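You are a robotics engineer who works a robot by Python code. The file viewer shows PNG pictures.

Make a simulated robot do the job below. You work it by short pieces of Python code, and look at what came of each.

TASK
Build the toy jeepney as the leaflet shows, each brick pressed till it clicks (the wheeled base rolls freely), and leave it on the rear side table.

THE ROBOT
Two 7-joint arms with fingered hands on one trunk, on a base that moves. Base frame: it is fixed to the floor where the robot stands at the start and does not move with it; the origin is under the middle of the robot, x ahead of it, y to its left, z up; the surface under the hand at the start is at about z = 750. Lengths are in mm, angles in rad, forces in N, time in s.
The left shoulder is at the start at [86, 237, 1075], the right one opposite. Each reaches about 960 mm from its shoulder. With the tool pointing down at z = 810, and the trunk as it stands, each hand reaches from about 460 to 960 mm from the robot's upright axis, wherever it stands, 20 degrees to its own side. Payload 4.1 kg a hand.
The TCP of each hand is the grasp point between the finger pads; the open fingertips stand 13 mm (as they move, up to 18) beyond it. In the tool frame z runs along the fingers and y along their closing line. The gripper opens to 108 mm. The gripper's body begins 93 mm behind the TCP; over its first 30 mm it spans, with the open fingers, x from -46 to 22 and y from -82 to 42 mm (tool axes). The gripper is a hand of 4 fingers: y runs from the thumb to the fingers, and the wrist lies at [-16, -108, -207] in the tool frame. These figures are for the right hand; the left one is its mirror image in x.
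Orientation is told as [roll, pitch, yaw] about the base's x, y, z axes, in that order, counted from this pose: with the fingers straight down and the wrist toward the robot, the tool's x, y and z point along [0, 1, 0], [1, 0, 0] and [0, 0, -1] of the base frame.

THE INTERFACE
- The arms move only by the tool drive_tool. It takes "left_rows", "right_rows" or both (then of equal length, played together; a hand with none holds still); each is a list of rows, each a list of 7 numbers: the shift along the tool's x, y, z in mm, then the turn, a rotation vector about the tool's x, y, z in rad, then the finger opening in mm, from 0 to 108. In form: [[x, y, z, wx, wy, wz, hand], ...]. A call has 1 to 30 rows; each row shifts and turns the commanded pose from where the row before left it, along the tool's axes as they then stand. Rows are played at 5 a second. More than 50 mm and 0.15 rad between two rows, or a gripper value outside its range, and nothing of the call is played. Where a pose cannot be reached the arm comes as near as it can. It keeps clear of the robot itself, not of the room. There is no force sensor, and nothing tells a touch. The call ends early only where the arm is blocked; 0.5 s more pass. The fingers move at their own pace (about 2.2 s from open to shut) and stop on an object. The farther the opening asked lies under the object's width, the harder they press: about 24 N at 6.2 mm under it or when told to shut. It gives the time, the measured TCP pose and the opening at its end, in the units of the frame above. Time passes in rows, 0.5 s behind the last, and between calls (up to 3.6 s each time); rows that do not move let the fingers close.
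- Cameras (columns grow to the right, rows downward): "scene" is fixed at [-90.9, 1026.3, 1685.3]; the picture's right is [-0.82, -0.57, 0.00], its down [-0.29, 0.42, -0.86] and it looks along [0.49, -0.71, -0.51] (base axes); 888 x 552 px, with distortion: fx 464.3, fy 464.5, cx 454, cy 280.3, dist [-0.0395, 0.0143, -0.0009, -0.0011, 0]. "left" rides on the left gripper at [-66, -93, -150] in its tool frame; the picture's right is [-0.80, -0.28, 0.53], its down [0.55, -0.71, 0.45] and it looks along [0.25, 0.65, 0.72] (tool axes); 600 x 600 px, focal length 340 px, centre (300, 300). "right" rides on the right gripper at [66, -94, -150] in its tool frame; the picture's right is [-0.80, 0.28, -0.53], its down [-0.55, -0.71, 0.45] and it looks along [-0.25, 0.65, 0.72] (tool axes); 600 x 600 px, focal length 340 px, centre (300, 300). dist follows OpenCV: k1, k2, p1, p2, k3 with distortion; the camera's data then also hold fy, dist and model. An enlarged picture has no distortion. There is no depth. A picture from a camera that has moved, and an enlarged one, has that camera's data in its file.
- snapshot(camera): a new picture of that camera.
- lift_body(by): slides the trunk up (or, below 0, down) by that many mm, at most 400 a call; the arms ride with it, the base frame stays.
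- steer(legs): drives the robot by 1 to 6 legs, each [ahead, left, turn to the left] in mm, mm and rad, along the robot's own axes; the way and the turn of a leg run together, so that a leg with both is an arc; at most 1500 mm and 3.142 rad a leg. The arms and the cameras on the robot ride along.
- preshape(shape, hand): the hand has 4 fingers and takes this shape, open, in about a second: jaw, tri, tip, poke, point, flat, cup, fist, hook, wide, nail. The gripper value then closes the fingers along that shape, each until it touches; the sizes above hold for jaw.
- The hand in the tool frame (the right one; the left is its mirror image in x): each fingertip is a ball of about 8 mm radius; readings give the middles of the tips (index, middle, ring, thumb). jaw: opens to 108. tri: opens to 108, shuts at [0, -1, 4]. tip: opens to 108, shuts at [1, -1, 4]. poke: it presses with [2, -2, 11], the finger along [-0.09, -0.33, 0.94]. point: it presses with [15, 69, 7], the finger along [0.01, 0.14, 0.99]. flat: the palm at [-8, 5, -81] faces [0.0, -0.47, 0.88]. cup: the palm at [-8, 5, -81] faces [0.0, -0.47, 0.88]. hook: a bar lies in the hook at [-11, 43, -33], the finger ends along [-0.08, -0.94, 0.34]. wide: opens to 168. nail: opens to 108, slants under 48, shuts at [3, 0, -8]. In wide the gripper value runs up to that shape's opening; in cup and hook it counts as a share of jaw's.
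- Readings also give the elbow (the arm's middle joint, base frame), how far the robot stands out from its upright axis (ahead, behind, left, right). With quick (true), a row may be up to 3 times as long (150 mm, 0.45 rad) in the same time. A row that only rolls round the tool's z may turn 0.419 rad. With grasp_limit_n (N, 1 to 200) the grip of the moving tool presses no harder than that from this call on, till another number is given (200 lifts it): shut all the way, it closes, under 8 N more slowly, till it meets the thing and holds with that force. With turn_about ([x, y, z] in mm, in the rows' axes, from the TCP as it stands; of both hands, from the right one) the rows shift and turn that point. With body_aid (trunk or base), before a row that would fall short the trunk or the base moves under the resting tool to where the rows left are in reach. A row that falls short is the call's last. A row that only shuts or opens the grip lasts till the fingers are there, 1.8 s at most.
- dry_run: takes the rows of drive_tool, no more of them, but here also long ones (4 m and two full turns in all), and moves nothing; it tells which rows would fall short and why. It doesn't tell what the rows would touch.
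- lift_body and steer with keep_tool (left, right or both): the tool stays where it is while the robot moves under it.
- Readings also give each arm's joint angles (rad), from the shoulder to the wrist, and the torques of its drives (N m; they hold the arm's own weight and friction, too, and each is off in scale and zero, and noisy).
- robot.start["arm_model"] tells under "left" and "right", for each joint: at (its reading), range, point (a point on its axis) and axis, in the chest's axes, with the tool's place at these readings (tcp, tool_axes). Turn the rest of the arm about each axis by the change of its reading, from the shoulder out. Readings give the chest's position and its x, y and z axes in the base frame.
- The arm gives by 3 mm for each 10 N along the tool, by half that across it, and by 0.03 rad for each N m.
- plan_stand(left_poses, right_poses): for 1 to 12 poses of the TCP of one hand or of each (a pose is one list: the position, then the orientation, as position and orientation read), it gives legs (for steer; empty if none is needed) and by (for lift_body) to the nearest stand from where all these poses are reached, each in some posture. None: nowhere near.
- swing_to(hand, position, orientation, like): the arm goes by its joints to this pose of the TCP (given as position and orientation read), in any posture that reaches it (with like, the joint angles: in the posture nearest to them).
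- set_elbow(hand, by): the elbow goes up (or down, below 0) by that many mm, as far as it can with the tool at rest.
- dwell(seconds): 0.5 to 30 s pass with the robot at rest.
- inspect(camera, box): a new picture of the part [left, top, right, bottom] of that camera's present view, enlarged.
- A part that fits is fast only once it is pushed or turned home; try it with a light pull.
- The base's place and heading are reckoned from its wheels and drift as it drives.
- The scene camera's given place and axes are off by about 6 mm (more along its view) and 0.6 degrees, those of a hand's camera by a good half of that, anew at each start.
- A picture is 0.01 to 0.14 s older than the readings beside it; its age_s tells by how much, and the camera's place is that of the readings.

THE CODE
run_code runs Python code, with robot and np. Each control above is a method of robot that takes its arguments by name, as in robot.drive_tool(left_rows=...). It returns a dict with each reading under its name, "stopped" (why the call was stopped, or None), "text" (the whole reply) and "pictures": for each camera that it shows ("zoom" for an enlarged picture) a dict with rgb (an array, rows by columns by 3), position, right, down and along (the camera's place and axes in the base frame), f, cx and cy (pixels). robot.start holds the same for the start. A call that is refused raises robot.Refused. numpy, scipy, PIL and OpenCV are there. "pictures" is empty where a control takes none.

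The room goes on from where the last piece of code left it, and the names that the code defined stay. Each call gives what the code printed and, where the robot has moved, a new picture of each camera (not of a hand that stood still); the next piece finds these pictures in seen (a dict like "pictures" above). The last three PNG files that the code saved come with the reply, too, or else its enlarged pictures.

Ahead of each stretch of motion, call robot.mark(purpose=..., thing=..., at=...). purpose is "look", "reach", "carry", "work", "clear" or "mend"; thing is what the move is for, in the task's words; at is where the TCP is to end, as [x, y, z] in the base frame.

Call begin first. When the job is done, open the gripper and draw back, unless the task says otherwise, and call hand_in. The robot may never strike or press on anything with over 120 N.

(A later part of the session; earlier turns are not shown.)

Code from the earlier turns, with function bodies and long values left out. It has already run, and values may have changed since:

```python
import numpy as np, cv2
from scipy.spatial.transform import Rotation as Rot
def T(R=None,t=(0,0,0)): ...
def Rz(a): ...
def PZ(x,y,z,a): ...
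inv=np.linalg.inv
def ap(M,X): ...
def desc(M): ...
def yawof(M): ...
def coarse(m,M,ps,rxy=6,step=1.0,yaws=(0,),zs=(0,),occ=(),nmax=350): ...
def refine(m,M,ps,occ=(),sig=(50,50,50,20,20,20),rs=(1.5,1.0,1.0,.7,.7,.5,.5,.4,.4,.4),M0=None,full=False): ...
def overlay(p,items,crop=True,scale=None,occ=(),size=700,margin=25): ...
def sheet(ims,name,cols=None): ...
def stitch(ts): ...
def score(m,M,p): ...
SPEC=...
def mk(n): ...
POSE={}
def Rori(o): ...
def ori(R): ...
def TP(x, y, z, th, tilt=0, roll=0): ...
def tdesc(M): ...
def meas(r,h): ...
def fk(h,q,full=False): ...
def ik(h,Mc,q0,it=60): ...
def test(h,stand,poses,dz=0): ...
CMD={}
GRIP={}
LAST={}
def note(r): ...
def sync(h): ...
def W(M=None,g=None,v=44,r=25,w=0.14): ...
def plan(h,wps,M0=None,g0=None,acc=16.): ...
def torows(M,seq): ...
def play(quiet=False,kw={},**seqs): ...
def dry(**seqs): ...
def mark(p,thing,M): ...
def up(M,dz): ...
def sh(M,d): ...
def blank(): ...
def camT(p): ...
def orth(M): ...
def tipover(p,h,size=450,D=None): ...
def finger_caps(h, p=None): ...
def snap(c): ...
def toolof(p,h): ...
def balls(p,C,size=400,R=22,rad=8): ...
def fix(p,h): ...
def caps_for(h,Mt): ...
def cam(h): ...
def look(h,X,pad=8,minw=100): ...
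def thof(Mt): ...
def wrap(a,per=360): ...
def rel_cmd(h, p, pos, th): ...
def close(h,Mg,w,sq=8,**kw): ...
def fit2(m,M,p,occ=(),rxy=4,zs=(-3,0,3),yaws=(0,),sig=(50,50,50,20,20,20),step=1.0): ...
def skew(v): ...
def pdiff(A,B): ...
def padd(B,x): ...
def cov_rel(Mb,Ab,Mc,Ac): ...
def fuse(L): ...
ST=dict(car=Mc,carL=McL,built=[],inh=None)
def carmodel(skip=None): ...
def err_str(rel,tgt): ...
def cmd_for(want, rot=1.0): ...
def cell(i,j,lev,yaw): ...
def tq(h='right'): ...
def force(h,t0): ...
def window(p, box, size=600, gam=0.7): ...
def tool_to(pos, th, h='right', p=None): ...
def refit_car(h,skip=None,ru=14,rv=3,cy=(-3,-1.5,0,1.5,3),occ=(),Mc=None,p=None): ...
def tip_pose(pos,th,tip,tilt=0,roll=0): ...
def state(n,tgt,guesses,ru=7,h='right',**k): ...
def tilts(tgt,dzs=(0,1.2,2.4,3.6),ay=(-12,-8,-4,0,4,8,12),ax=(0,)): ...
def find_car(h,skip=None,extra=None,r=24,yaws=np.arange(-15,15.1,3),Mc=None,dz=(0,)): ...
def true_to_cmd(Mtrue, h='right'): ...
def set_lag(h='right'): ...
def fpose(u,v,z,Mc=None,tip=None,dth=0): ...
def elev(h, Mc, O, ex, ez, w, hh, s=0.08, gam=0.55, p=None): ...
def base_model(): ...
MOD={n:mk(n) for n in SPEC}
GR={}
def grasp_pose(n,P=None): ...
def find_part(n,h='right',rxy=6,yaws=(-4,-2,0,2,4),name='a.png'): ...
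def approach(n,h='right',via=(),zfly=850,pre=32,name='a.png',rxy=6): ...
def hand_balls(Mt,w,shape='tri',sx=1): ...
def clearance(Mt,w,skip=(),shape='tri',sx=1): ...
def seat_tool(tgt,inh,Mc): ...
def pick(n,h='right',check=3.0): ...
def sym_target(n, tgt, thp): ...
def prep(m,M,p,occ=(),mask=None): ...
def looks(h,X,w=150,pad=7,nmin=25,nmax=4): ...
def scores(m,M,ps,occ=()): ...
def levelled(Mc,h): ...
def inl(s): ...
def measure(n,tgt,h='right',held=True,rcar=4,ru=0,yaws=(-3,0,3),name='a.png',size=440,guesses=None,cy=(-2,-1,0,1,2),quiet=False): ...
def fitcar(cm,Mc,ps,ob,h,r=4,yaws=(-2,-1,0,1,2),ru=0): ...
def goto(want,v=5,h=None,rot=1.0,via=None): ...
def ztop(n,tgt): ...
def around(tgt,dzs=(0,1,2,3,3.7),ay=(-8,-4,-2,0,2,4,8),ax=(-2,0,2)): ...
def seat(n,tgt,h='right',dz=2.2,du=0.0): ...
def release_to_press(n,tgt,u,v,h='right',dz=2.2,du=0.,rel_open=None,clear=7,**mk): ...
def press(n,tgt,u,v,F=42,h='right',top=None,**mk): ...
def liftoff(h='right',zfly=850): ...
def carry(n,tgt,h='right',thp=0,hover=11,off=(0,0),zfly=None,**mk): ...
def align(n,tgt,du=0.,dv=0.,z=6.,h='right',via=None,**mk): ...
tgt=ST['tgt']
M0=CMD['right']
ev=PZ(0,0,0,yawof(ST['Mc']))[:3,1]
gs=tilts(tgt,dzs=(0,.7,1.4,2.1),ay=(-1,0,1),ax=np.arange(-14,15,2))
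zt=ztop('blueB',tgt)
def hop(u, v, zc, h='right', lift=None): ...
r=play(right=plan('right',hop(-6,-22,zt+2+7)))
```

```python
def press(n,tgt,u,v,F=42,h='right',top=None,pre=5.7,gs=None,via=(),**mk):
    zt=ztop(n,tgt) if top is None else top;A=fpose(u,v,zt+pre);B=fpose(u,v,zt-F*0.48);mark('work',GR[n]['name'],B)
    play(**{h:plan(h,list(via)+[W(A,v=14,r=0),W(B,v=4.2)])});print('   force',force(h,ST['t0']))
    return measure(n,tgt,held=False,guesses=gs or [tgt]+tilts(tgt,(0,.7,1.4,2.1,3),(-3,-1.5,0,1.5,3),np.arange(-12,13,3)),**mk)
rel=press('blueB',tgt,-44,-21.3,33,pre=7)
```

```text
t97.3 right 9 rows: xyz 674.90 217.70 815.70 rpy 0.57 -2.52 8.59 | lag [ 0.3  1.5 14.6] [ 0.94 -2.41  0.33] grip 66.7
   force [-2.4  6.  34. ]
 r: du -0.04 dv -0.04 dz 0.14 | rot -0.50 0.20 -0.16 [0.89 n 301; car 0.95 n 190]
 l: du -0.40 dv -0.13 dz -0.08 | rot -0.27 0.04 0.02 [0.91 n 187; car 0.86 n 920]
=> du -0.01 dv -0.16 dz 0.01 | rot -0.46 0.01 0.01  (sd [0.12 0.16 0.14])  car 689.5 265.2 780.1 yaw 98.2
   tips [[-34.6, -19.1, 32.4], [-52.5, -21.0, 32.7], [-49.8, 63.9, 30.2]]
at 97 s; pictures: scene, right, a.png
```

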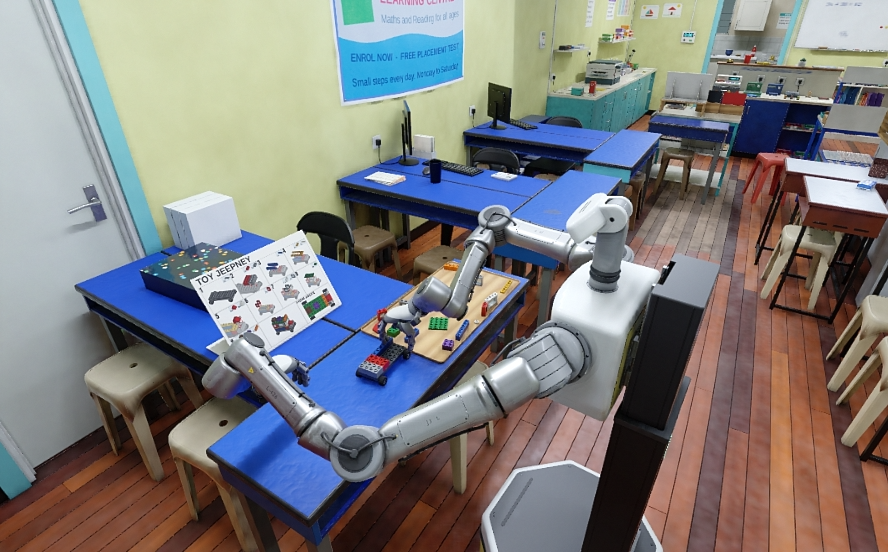

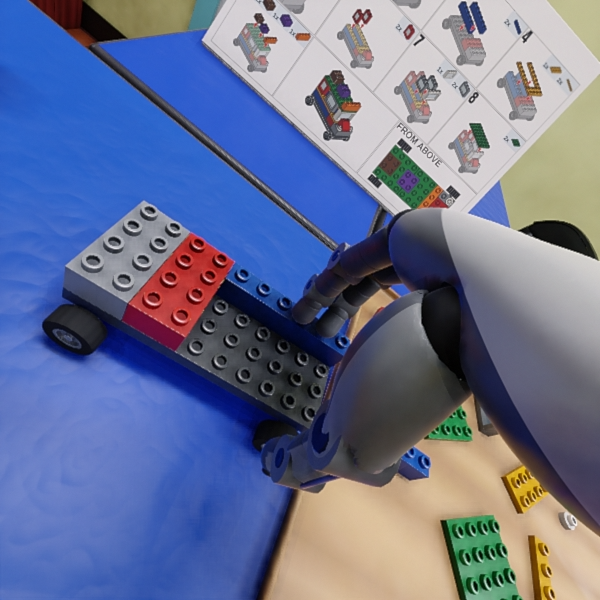

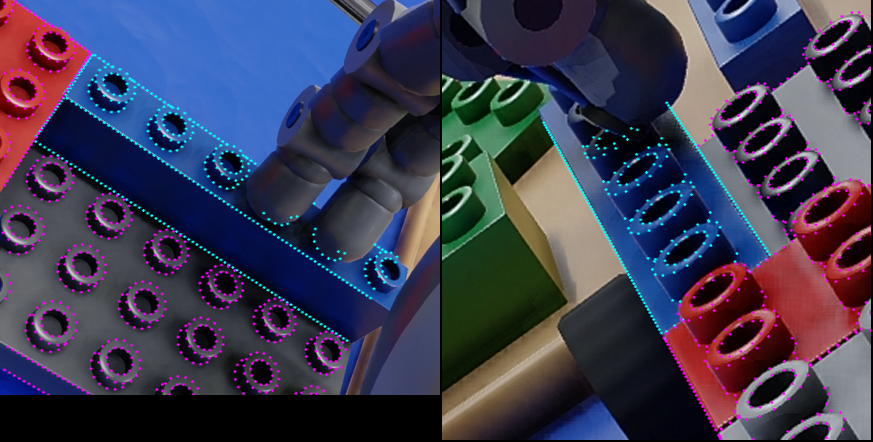

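```python
ST['built'].append(('blueB',tgt))
def ztop(n,tgt): return tgt[2,3]+MOD[n].size[2]+4.05+9.5
q=approach('blueA',via=liftoff(),rxy=7,name='p.png')
if q>.7:
    pick('blueA');rel=carry('blueA',cell(2.5,3,0,0),hover=12,off=(-6,0))
```

```text
t101.2 right 13 rows: xyz 590.90 -15.90 802.90 rpy -0.23 0.17 13.98 | lag [-0.1 -0.1 -0.6] [-0.26  0.11  0.2 ] grip 27.6
blueA xyz 593.79 -12.31 751.59 rpy 0.12 -0.14 103.93 inl 0.89 n 272 med 0.04 moved [ 2.8  3.4 -0.4]
clearance []
t103.9 right 6 rows: xyz 588.90 -13.10 772.20 rpy -0.11 0.17 13.87 | lag [-1.8  0.1  1.8] [-0.15  0.14  0.27] grip 11.3
t106.8 right 12 rows: xyz 669.10 224.10 809.80 rpy 0.00 0.06 8.25 | lag [-2.1 -0.  -1.8] [-0.01  0.06  0.02] grip 5.7
 r: du -4.20 dv 3.14 dz 8.81 | rot 2.75 -0.46 1.18 [0.97 n 205; car 0.95 n 220]
 l: du -8.25 dv 3.80 dz 8.17 | rot 2.37 -0.11 1.19 [0.92 n 253; car 0.84 n 108]
=> du -4.16 dv 3.46 dz 9.50 | rot 2.57 -0.30 1.09  (sd [0.1  0.11 0.12])  car 689.9 263.3 780.6 yaw 98.6
   in hand xyz -0.24 -2.62 18.65 rpy -177.44 0.20 -1.26
at 107 s; pictures: scene, right, p.png, a.png
```

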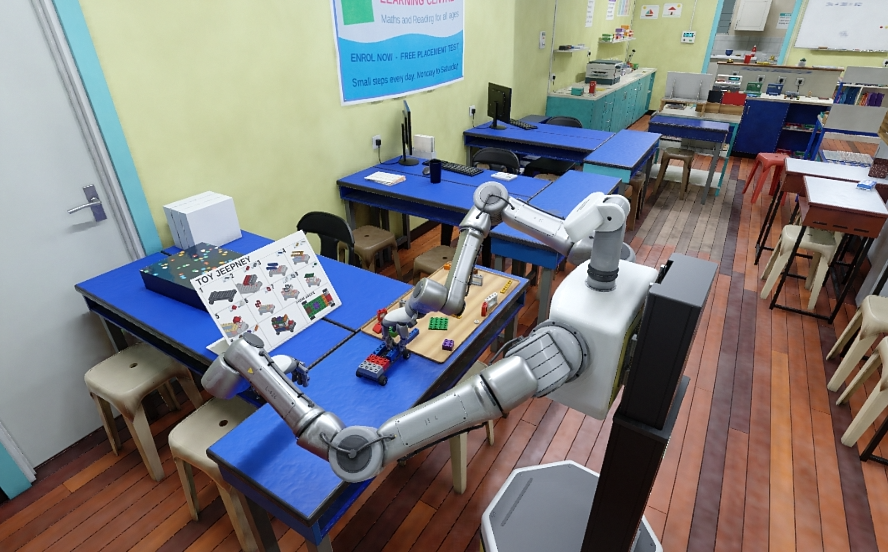

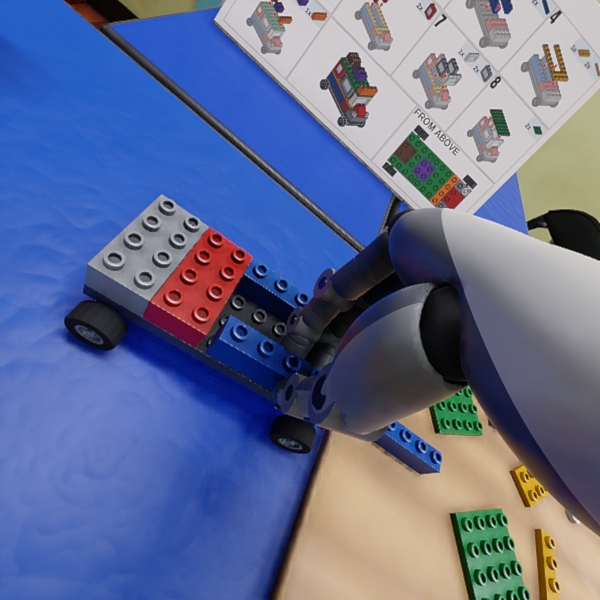

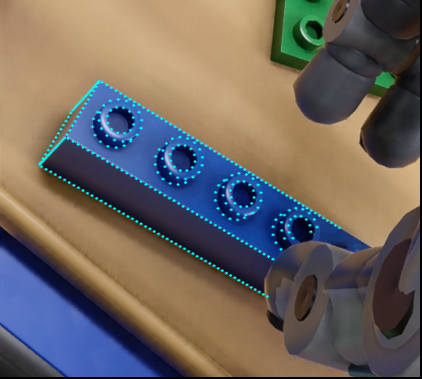

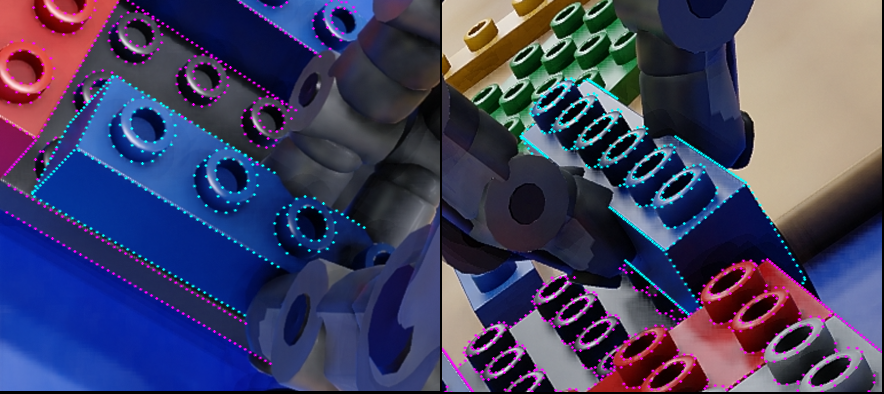

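```python
tgt=ST['tgt']
def release_to_press(n,tgt,u,v,h='right',dz=2.2,du=0.,rel_open=None,clear=6,**mk):
    g=GR[n];s,M2=seat(n,tgt,h,dz,du);ro=rel_open or g['w']+7;gw=GRIP[h]
    play(**{h:s},quiet=True)
    A=fpose(u,v,ztop(n,tgt)+3.7+clear);mark('work',g['name'],A)
    s=[(up(M2,.5),(gw+ro)/2),(up(M2,1),ro),(up(M2,1),ro)]
    s+=plan(h,[W(up(M2,A[2,3]+3-M2[2,3]),ro,v=12,r=3),W(A,70,v=22)],M0=s[-1][0],g0=ro)
    if 70-ro>30: s+=[s[-1]]
    play(**{h:s});ST['t0']=tq(h)
    rel=measure(n,tgt,held=False,guesses=[up(tgt,3.7)]+tilts(tgt,(2.5,3.7,4.5),(-3,0,3),np.arange(-12,13,4)),**mk);set_lag(h);return rel
if align('blueA',tgt,du=-0.4,z=6.3,name='h.png'):
    rel=release_to_press('blueA',tgt,-56,24+3.3,du=-0.1,rel_open=21)
```

```text
t107.6 right 2 rows: xyz 671.60 227.50 809.40 rpy -0.23 -2.35 7.28 | lag [-1.6 -0.8  0.9] [0.01 0.23 0.13] grip 5.4
 r: du -1.32 dv -0.60 dz 6.15 | rot -0.05 -1.03 -1.09 [0.98 n 208; car 0.95 n 220]
 l: du -3.83 dv 0.04 dz 5.79 | rot -0.46 -0.27 -1.43 [0.90 n 240; car 0.85 n 104]
=> du -1.40 dv -0.21 dz 6.68 | rot -0.24 -0.46 -1.48  (sd [0.11 0.12 0.12])  car 688.5 263.4 780.1 yaw 98.5
   in hand xyz -0.43 -2.72 19.08 rpy -177.80 0.51 0.31
t112.0 right 11 rows: xyz 629.90 200.20 829.30 rpy 0.23 0.00 8.82 | lag [0.5 1.7 0. ] [0.23 0.03 0.34] grip 67.1
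 r: du 0.41 dv 0.22 dz 4.26 | rot 1.66 -0.60 0.61 [0.95 n 384; car 0.90 n 241]
 l: du -3.48 dv 0.27 dz 2.35 | rot 1.19 0.02 -0.09 [0.84 n 332; car 0.84 n 106]
=> du 0.30 dv -0.07 dz 3.79 | rot 1.56 0.01 -0.01  (sd [0.09 0.09 0.1 ])  car 690.3 263.3 779.8 yaw 98.6
   tips [[-44.0, 26.2, 44.3], [-63.4, 26.1, 43.0], [-58.9, 110.3, 45.1]]
at 112 s; pictures: scene, right, h.png, a.png
```

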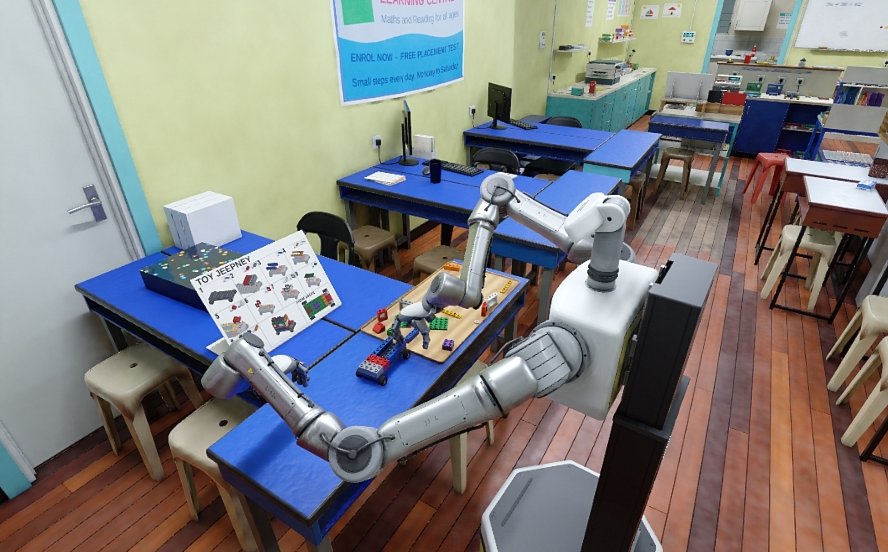

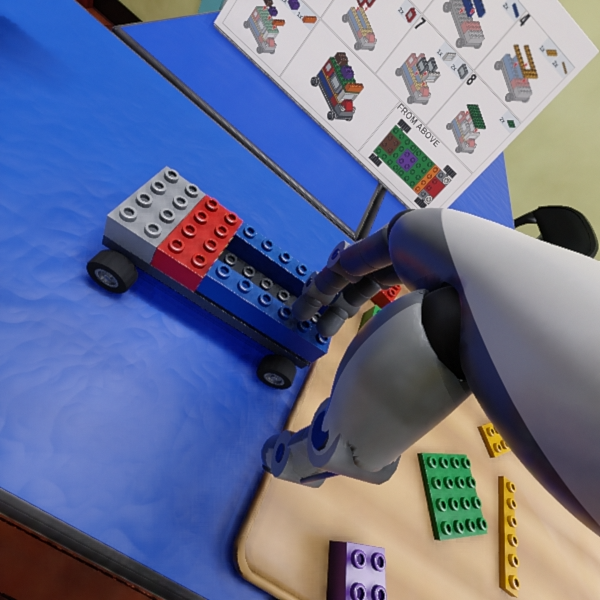

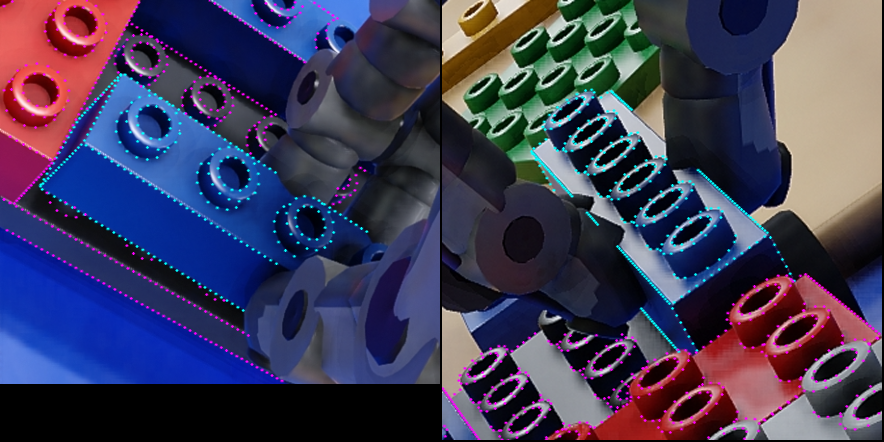

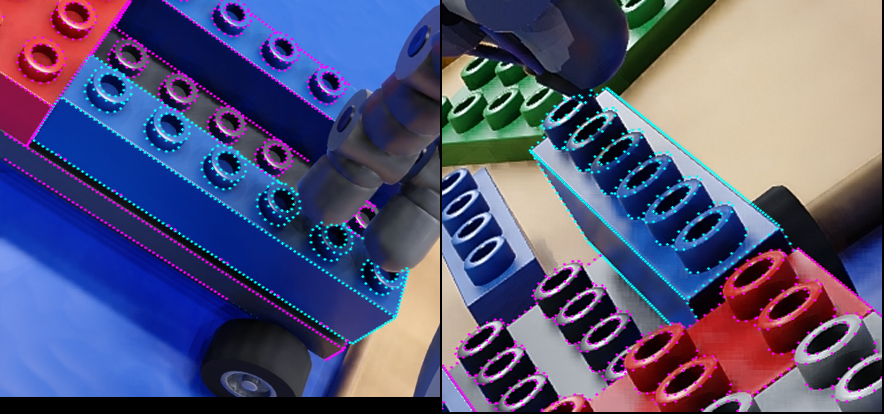

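```python
rel=press('blueA',tgt,-63,24+2.6,23)
```

```text
t113.7 right 6 rows: xyz 630.40 192.10 817.50 rpy 0.69 -2.23 8.88 | lag [ 0.7  2.4 10.5] [ 1.02 -2.1   0.3 ] grip 70.8
   force [ 0.9  6.9 23.6]
 r: du -0.07 dv -0.21 dz 2.51 | rot 12.37 -0.89 -0.10 [0.91 n 306; car 0.89 n 213]
 l: du -2.60 dv 0.27 dz 1.58 | rot 12.45 -0.85 -0.02 [0.92 n 260; car 0.84 n 106]
=> du -0.02 dv -0.06 dz 2.59 | rot 12.33 -0.94 -0.07  (sd [0.11 0.12 0.11])  car 690.7 264.8 780.6 yaw 98.5
   tips [[-53.8, 24.1, 34.3], [-71.9, 26.0, 32.9], [-69.0, 110.7, 31.7]]
at 114 s; pictures: scene, right, a.png
```

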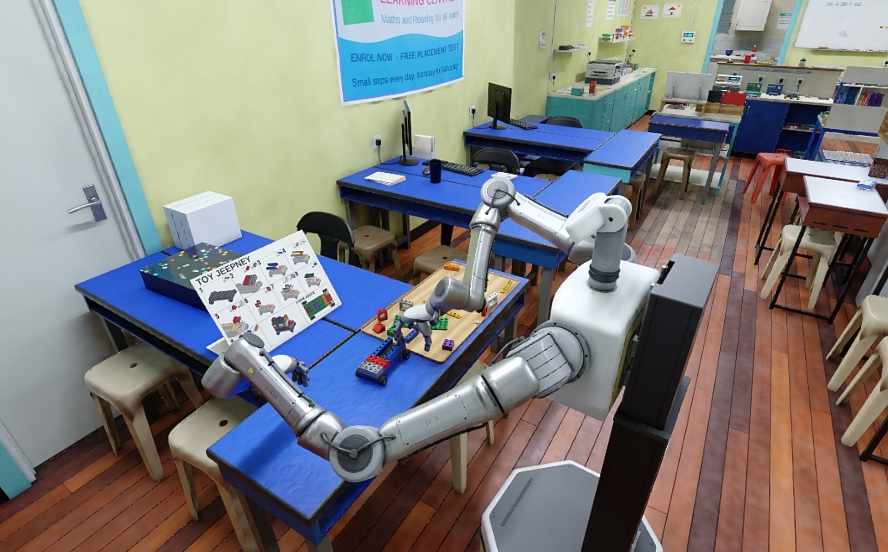

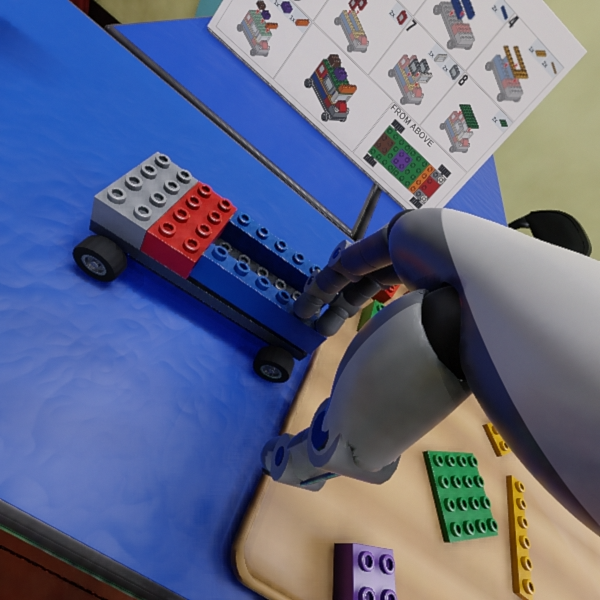

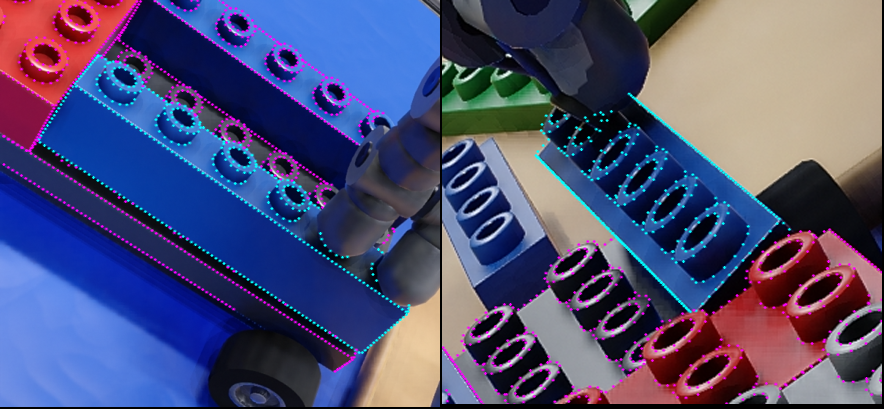

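```python
def rock(dv,du=0,ease=8,extra=1.5,h='right'):
    M0=CMD[h];Rr=PZ(0,0,0,yawof(ST['Mc']))[:3,:3];d=Rr@np.array([du,dv,0.])
    s=[(sh(M0,d*f+np.array([0,0,z])),GRIP[h]) for f,z in((.3,ease*.5),(.8,ease),(1,ease),(1,ease*.55),(1,ease*.1),(1,-extra))]
    r=play(**{h:s});print('   force',force(h,ST['t0']))
GS=lambda t:[t]+tilts(t,(0,.7,1.4,2.1,3),(-3,-1.5,0,1.5,3),np.arange(-12,13,3))
mark('mend','blue 1x6 brick',CMD['right'])
rock(3.7);rel=measure('blueA',tgt,held=False,guesses=GS(tgt))
```

```text
t115.8 right 6 rows: xyz 627.40 192.50 816.40 rpy 0.69 -2.29 8.88 | lag [ 1.4  3.3 10.9] [ 1.03 -2.16  0.3 ] grip 68.9
   force [ 0.4  6.1 26.8]
 r: du 0.14 dv 0.19 dz 1.94 | rot -0.98 -2.65 0.29 [0.94 n 324; car 0.87 n 234]
 l: du -4.03 dv 0.27 dz 0.39 | rot -1.39 -2.02 -0.05 [0.90 n 290; car 0.85 n 106]
=> du 0.01 dv -0.02 dz 1.77 | rot -1.13 -2.22 -0.10  (sd [0.11 0.11 0.1 ])  car 689.2 267.2 780.1 yaw 98.6
   tips [[-54.7, 31.6, 33.0], [-72.5, 30.0, 31.6], [-69.4, 114.7, 29.8]]
at 116 s; pictures: scene, right, a.png
```

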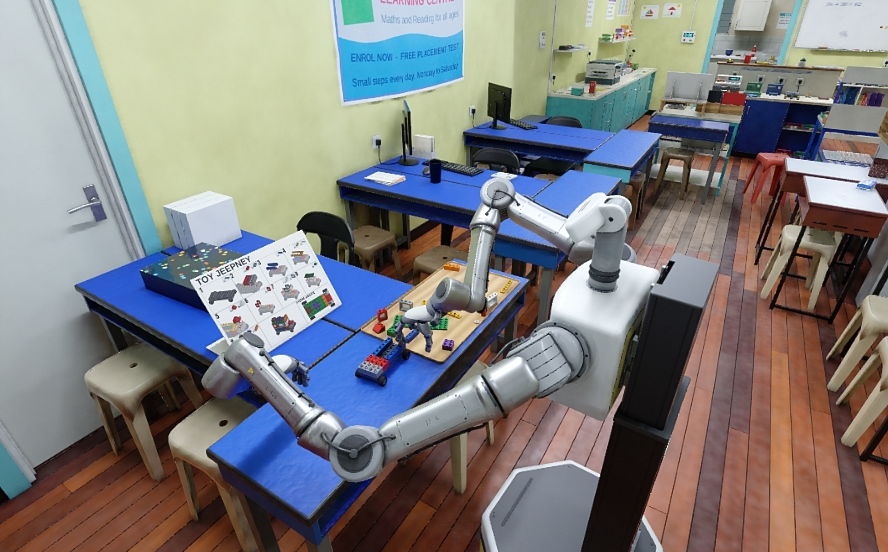

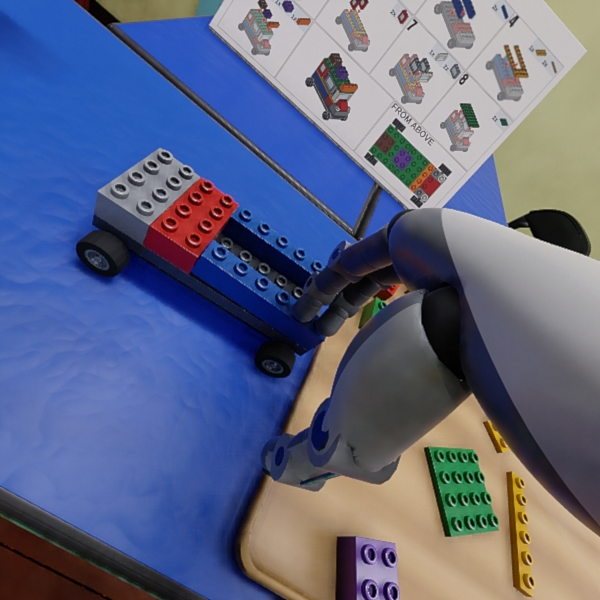

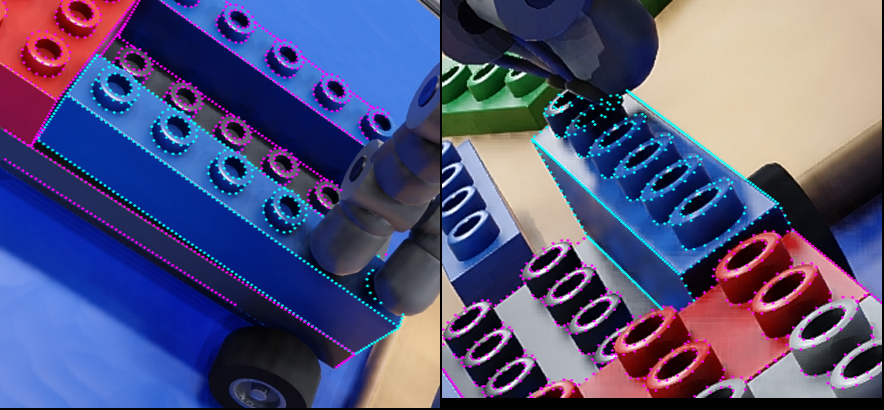

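```python
NV=5.5
zt=ztop('blueA',tgt)
rel=press('blueA',tgt,-3,24+NV,25,via=hop(-3,24+NV,zt+3.7+6))
```

```text
t119.0 right 13 rows: xyz 617.30 254.50 812.80 rpy 0.23 -1.32 8.82 | lag [0.6 2.1 6.5] [ 0.43 -1.27  0.2 ] grip 68.0
   force [-4.9  3.6 18. ]
 r: du 0.24 dv 0.08 dz 1.39 | rot 3.56 0.99 -0.21 [0.94 n 86 ; car 0.94 n 205]
 l: du 0.28 dv 0.11 dz 1.17 | rot 3.29 0.81 -0.05 [0.93 n 99 ; car 0.83 n 106]
=> du 0.30 dv 0.05 dz 1.43 | rot 3.30 0.96 -0.05  (sd [0.2  0.14 0.21])  car 690.4 264.5 781.4 yaw 98.6
   tips [[10.9, 31.8, 27.9], [-8.8, 31.8, 28.9], [-5.1, 115.8, 27.5]]
at 119 s; pictures: scene, right, a.png
```

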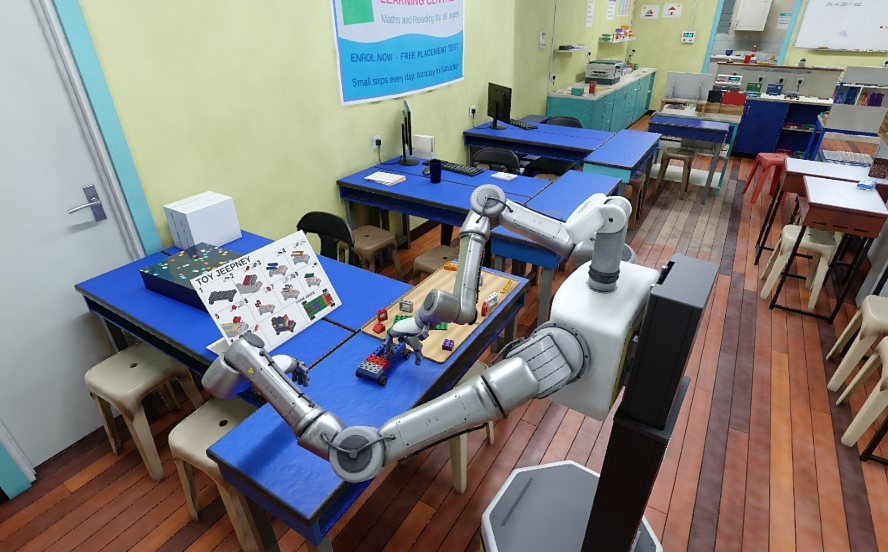

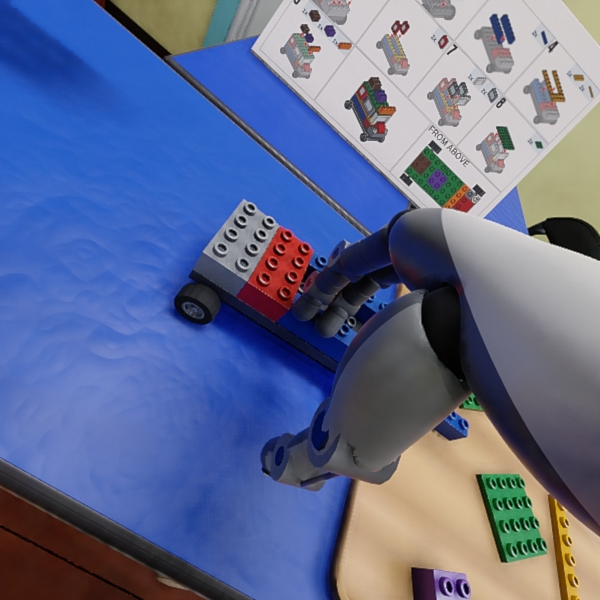

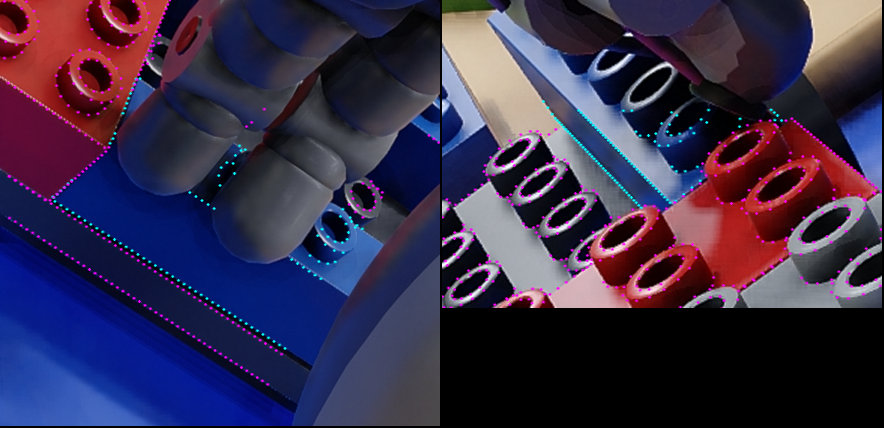

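```python
mark('mend','blue 1x6 brick',fpose(-32,28,zt))
r=play(right=plan('right',hop(-32,24+4,zt+2+7)));ST['t0']=tq()
rel=measure('blueA',tgt,held=False,guesses=GS(tgt));set_lag()
a=elev('right',ST['car'],(30,31.8,26),(-1,0,0),(0,0,1),115,38,s=0.1)
sheet([a],'b.png')
```

```text
t120.7 right 6 rows: xyz 623.50 222.70 829.30 rpy 0.00 0.06 8.77 | lag [-0.3  1.4  0.6] [-0.01  0.06  0.16] grip 71.3
 r: du 0.03 dv -0.43 dz 0.80 | rot 3.28 0.63 0.11 [0.94 n 263; car 0.91 n 217]
 l: du -3.84 dv 0.55 dz -0.32 | rot 2.88 0.93 -0.12 [0.92 n 268; car 0.86 n 152]
=> du 0.10 dv -0.00 dz 1.26 | rot 2.98 0.83 -0.15  (sd [0.12 0.11 0.1 ])  car 691.8 264.1 781.3 yaw 100.3
   tips [[-20.1, 30.8, 42.0], [-38.2, 31.5, 43.3], [-33.5, 117.1, 43.7]]
at 121 s; pictures: scene, right, a.png, b.png
```

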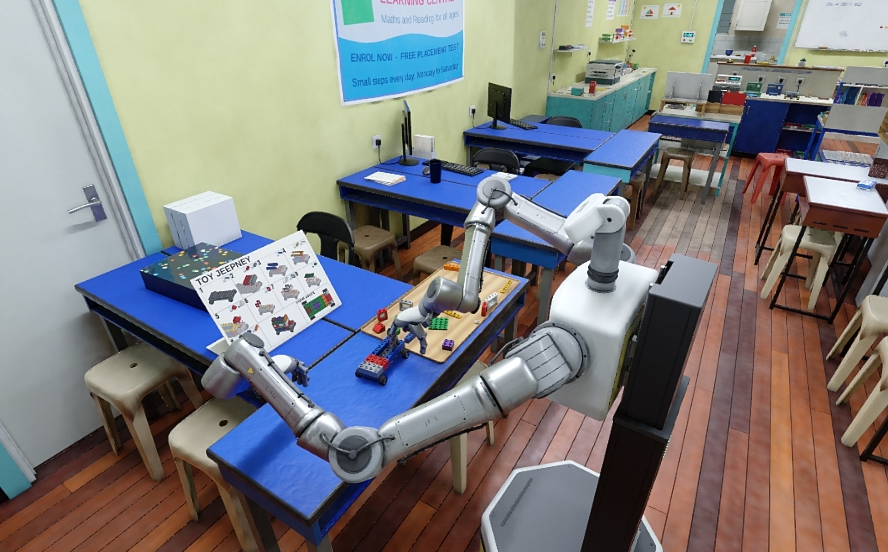

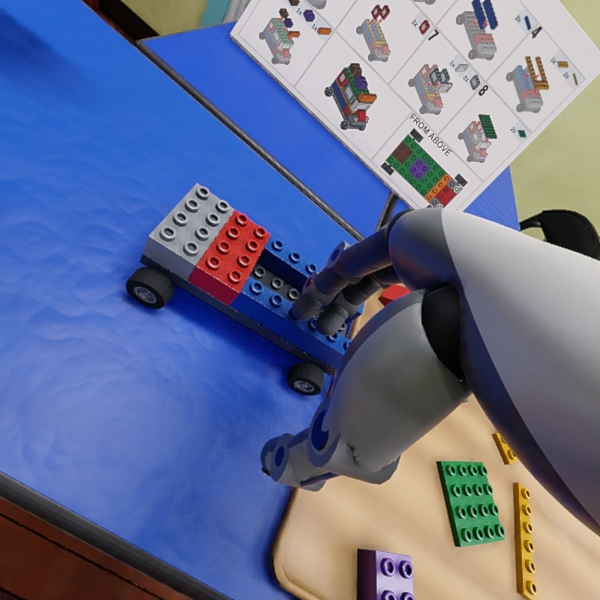

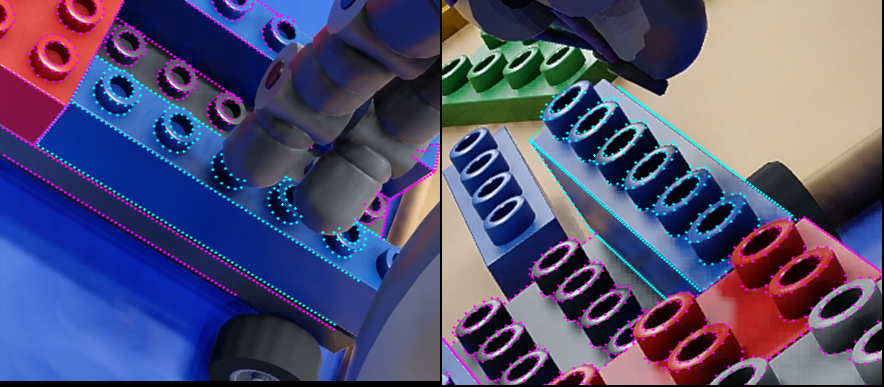

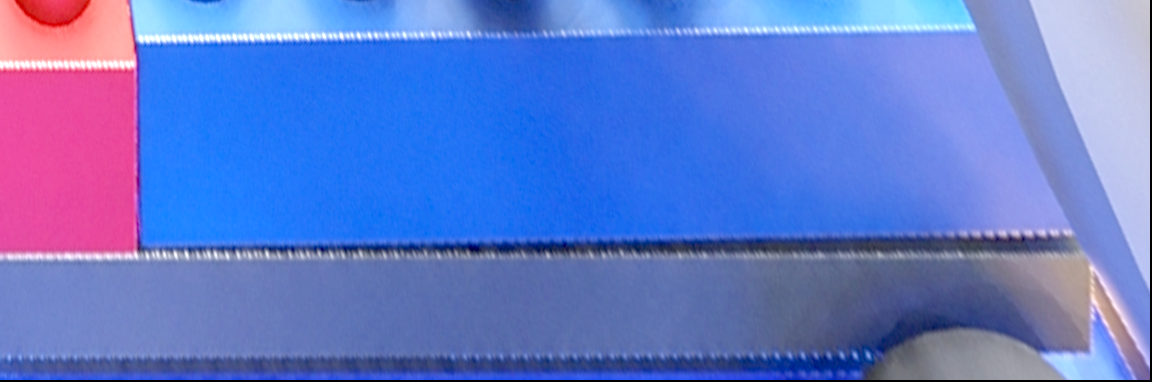

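```python
rel=press('blueA',tgt,-33,24+3.3,35,pre=5)
```

```text
t122.6 right 7 rows: xyz 631.60 218.70 815.10 rpy 0.57 -2.41 10.66 | lag [ 2.7  0.6 13.2] [ 1.   -2.26  0.32] grip 68.0
   force [-3.4  8.1 31.5]
 r: du 0.10 dv 0.19 dz -0.07 | rot 0.13 -0.29 0.23 [0.85 n 259; car 0.92 n 223]
 l: du -2.87 dv 0.07 dz -1.19 | rot -1.42 0.07 -0.09 [0.95 n 185; car 0.82 n 111]
=> du -0.05 dv 0.08 dz -0.05 | rot -0.35 0.10 -0.12  (sd [0.12 0.14 0.12])  car 692.2 266.6 779.9 yaw 100.4
   tips [[-24.0, 28.1, 31.6], [-43.1, 27.8, 30.5], [-40.3, 111.8, 28.5]]
at 123 s; pictures: scene, right, a.png
```

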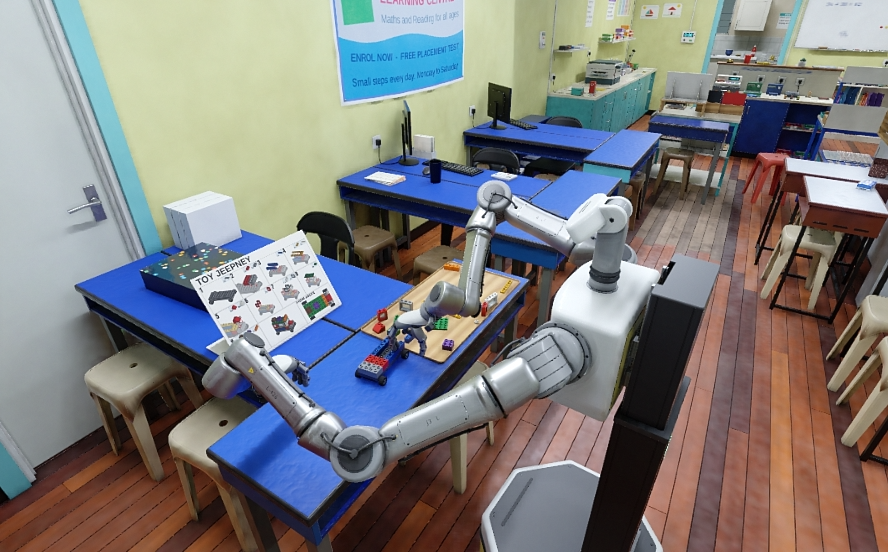

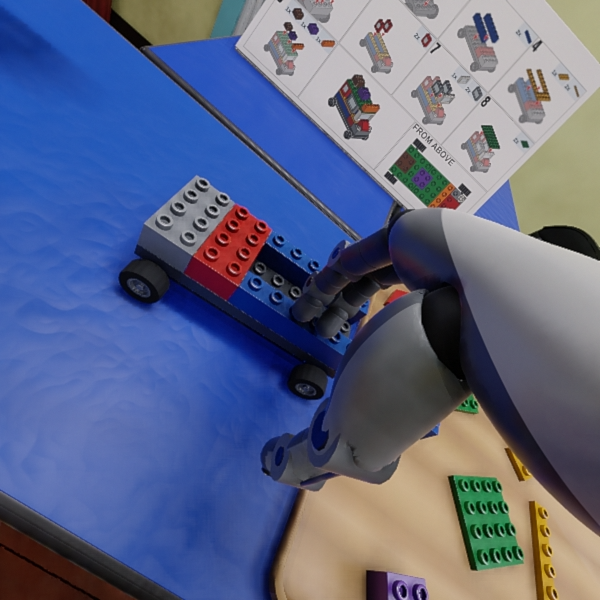

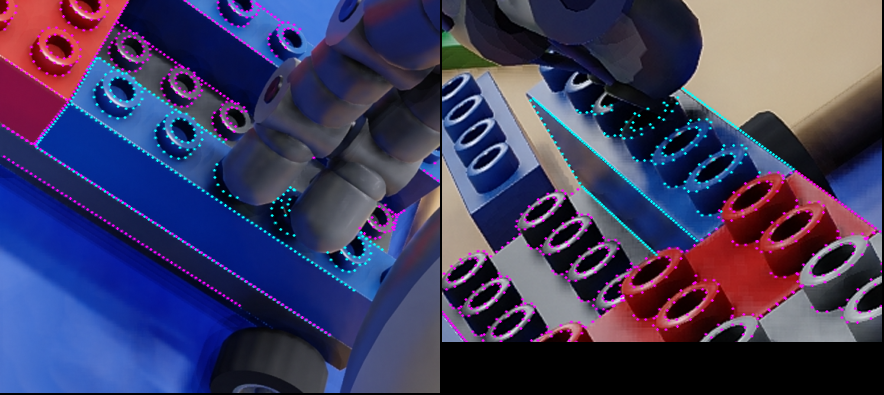

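```python
ST['built'].append(('blueA',tgt))
GR['y24']=dict(name='yellow 2x4 plate',th=-46,z=14.3,w=63.6,open=74,sq=6)
q=approach('y24',via=liftoff(),name='p.png')
def lower(n,h='right'):
    g=GR[n];p=ST['pp'];Mg=grasp_pose(n);cl=clearance(Mg,g['open'],(n,),g.get('shape','tri'),1 if h=='right' else -1);print('clearance',cl)
    Mgc=rel_cmd(h,p,Mg[:3,3],thof(Mg));mark('reach',g['name'],Mgc);ST['t0']=tq(h)
    play(**{h:plan(h,[W(up(Mgc,5),g['open'],v=16,r=0),W(Mgc,g['open'],v=3)])});print('force',force(h,ST['t0']))
    return check_part(n,h)
def check_part(n,h='right',P=None):
    m=MOD[n];o='left' if h=='right' else 'right';rnd=SPEC[n][3]=='r';P=POSE[n] if P is None else P;p=look(h,ap(P,m.X),12)
    M,_=coarse(m,P,[p],rxy=3,zs=(-2,-1,0,1,2,3),yaws=(0,) if rnd else (-3,0,3));M,info=refine(m,M,[p],sig=(50,50,50,10,10,.01 if rnd else 20))
    print('in tool',desc(inv(p['tool'])@M),info,'| z',round(M[2,3],1),'tips',LAST[h+'_fingertips']);ST['pp']=p;ST['pM']=M
    q=look(o,ap(M,m.X)+(0,-4,5),10)
    sheet([overlay(p,[(m,M)],size=500,margin=70),cv2.resize((255*(q['rgb']/255.)**.7).astype(np.uint8),(500,500))],'a.png');return M
if q>.6: lower('y24')
```

```text
t126.1 right 15 rows: xyz 782.40 -64.90 798.10 rpy -0.23 0.00 -46.12 | lag [ 0.1  2.1 -0.2] [-0.16  0.17 -0.08] grip 73.1
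y24 xyz 782.58 -68.19 752.36 rpy 0.25 -0.18 -45.73 inl 0.96 n 360 med 0.06 moved [ 0.3 -1.2  0.4]
clearance [('rA', 14.8)]
t127.2 right 4 rows: xyz 782.20 -67.80 766.90 rpy -0.17 -0.06 -45.89 | lag [0.4 1.3 0.2] [-0.16  0.08 -0.07] grip 73.3
force [-0.   0.5  1.4]
in tool xyz 0.24 -1.01 14.74 rpy -179.59 0.04 89.90 inl 0.96 n 351 med 0.07 | z 751.7 tips [[9.3, 44.3, 5.0], [-9.1, 43.9, 4.4], [-27.3, -7.0, -60.0], [-5.3, -43.6, 3.1]]
at 127 s; pictures: scene, right, p.png, a.png
```

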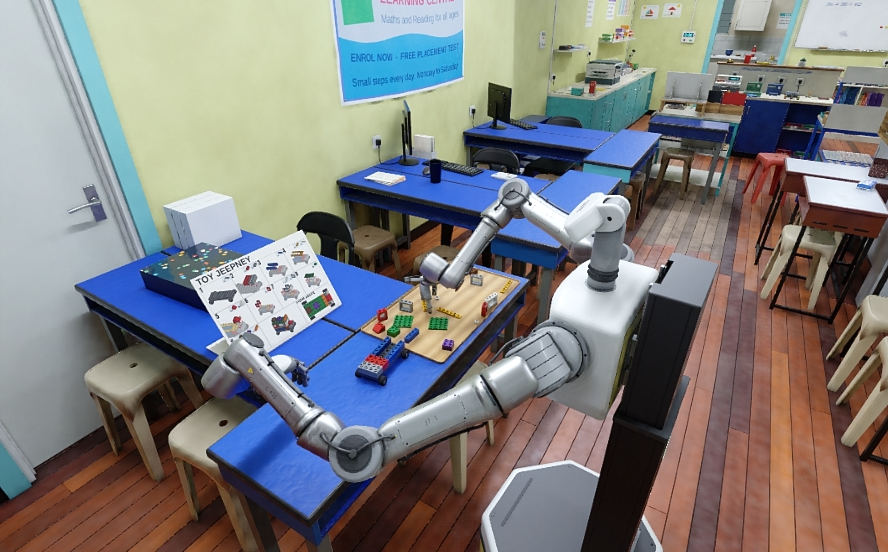

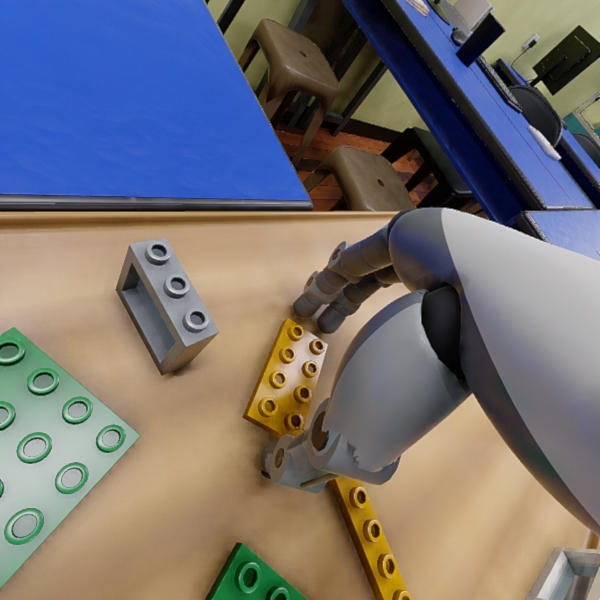

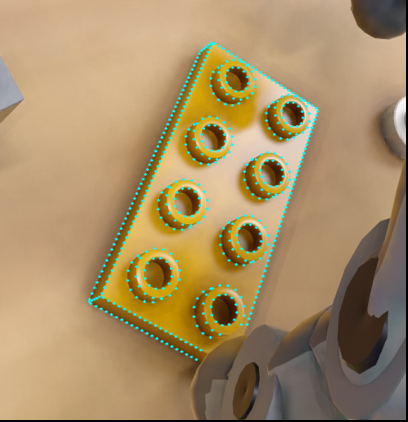

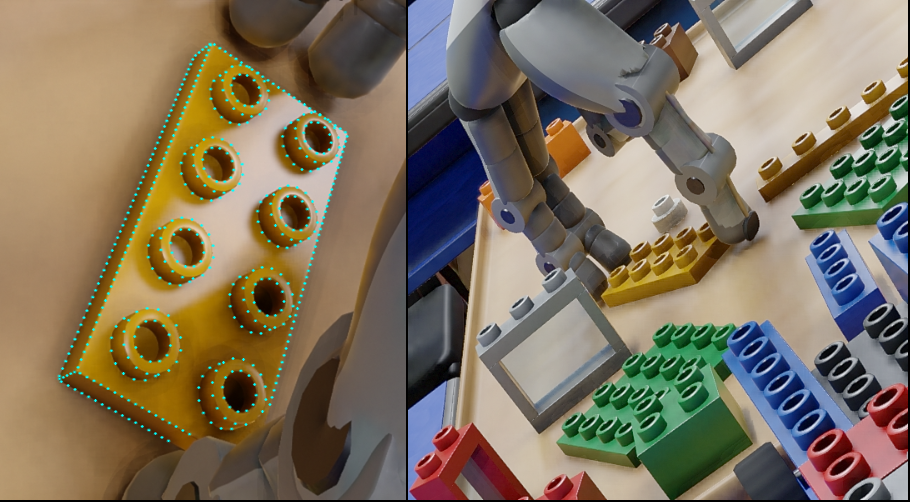

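```python
def tilt_about(M,deg,pt=(0,0,0)):
    # turn about the tool's x through pt; positive lowers the thumb
    Rr=T(Rot.from_euler('x',-deg,degrees=True).as_matrix());return M@T(t=pt)@Rr@T(t=-np.array(pt,float))
M0=CMD['right'];M1=tilt_about(up(M0,-1.6),1.0,(0,40,13));print(ap(M0,[0,-40,3]),ap(M1,[0,-40,3]))
r=play(right=[(M1,73),(M1,65),(M1,57),(M1,57),(M1,57)]);print(force('right',ST['t0']),r['right_fingertips'])
mark('carry','yellow 2x4 plate',up(M1,22))
r=play(right=plan('right',[W(up(M1,22),v=8)]))
M=check_part('y24',P=up(POSE['y24'],22))
```

```text
[753.91630576 -40.44165357 763.68020156] [753.8031782  -40.32522194 760.68248599]
t128.9 right 5 rows: xyz 783.60 -69.40 769.50 rpy 0.11 -0.74 -45.89 | lag [ 2.  -0.4  5.1] [ 0.26  0.1  -0.07] grip 47.1
[ 3.4  0.8 10.7] [[8.9, 33.5, 4.3], [-8.8, 33.2, 4.4], [-27.1, -5.6, -67.8], [-1.2, -23.8, 1.6]]
t130.1 right 3 rows: xyz 782.70 -67.70 786.90 rpy -0.06 -1.09 -45.84 | lag [1.1 1.3 0.5] [-0.1  -0.02 -0.01] grip 58.2
in tool xyz -2.32 -3.20 12.04 rpy -179.57 -2.36 91.65 inl 0.17 n 305 med 0.12 | z 774.7 tips [[8.0, 36.4, 3.7], [-9.0, 36.5, 3.8], [-27.3, -7.0, -59.8], [-4.4, -36.2, 3.2]]
at 130 s; pictures: scene, right, a.png
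```

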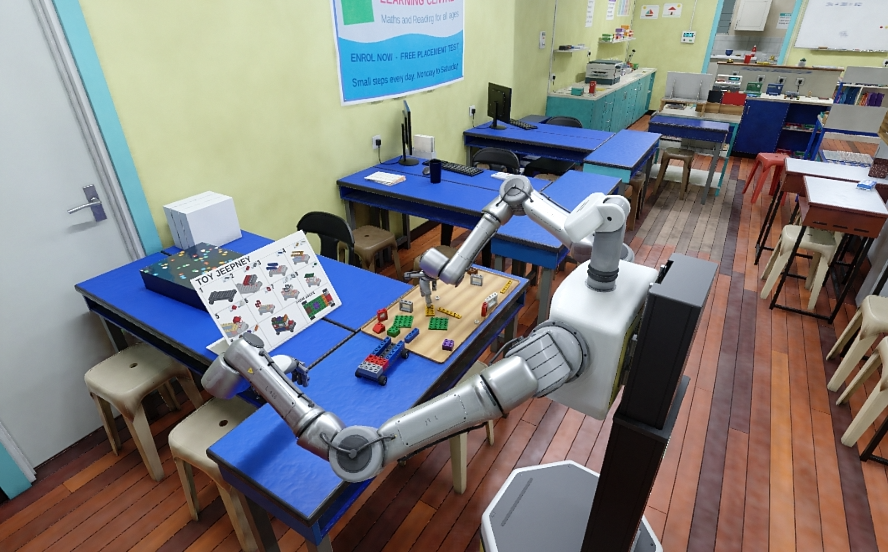

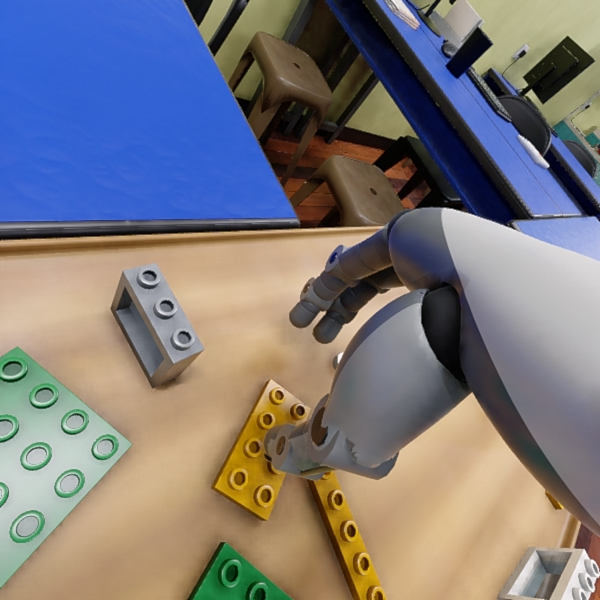

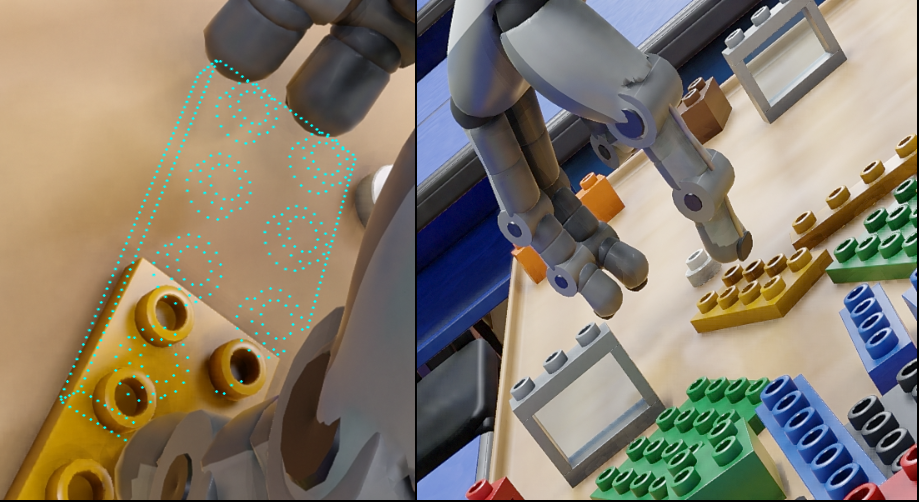

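```python
e=Rz(-46)[:,0];POSE['y24']=sh(POSE['y24'],-14*e)
find_part('y24',rxy=12,yaws=np.arange(-9,10,3))
for n in('yA','gA','gB'):
    P0=POSE[n].copy();q=find_part(n,name=None,rxy=4)
    if q<.6: POSE[n]=P0
find_part('y24',rxy=2)
print(clearance(grasp_pose('y24'),74,('y24',)))
```

```text
y24 xyz 764.39 -63.93 752.49 rpy -0.09 -0.15 -51.80 inl 0.49 n 319 med 0.05 moved [-8.5 -5.8  0.1]
yA xyz 687.38 -78.44 750.83 rpy 0.08 0.10 0.53 inl 0.90 n 200 med 0.12 moved [-1.7 -2.7 -1.2]
gA xyz 680.65 -3.11 751.86 rpy -0.29 0.15 -59.33 inl 0.96 n 98 med 0.08 moved [-1.3 -1.5 -0.1]
gB xyz 789.41 56.21 752.08 rpy 0.24 0.09 -58.81 inl 0.88 n 232 med 0.12 moved [-0.7 -1.1  0.1]
y24 xyz 764.37 -63.95 752.44 rpy -0.13 -0.14 -51.80 inl 0.49 n 319 med 0.06 moved [-0. -0. -0.]
[('rA', 7.3), ('gA', 10.7)]
at 130 s; pictures: a.png
```

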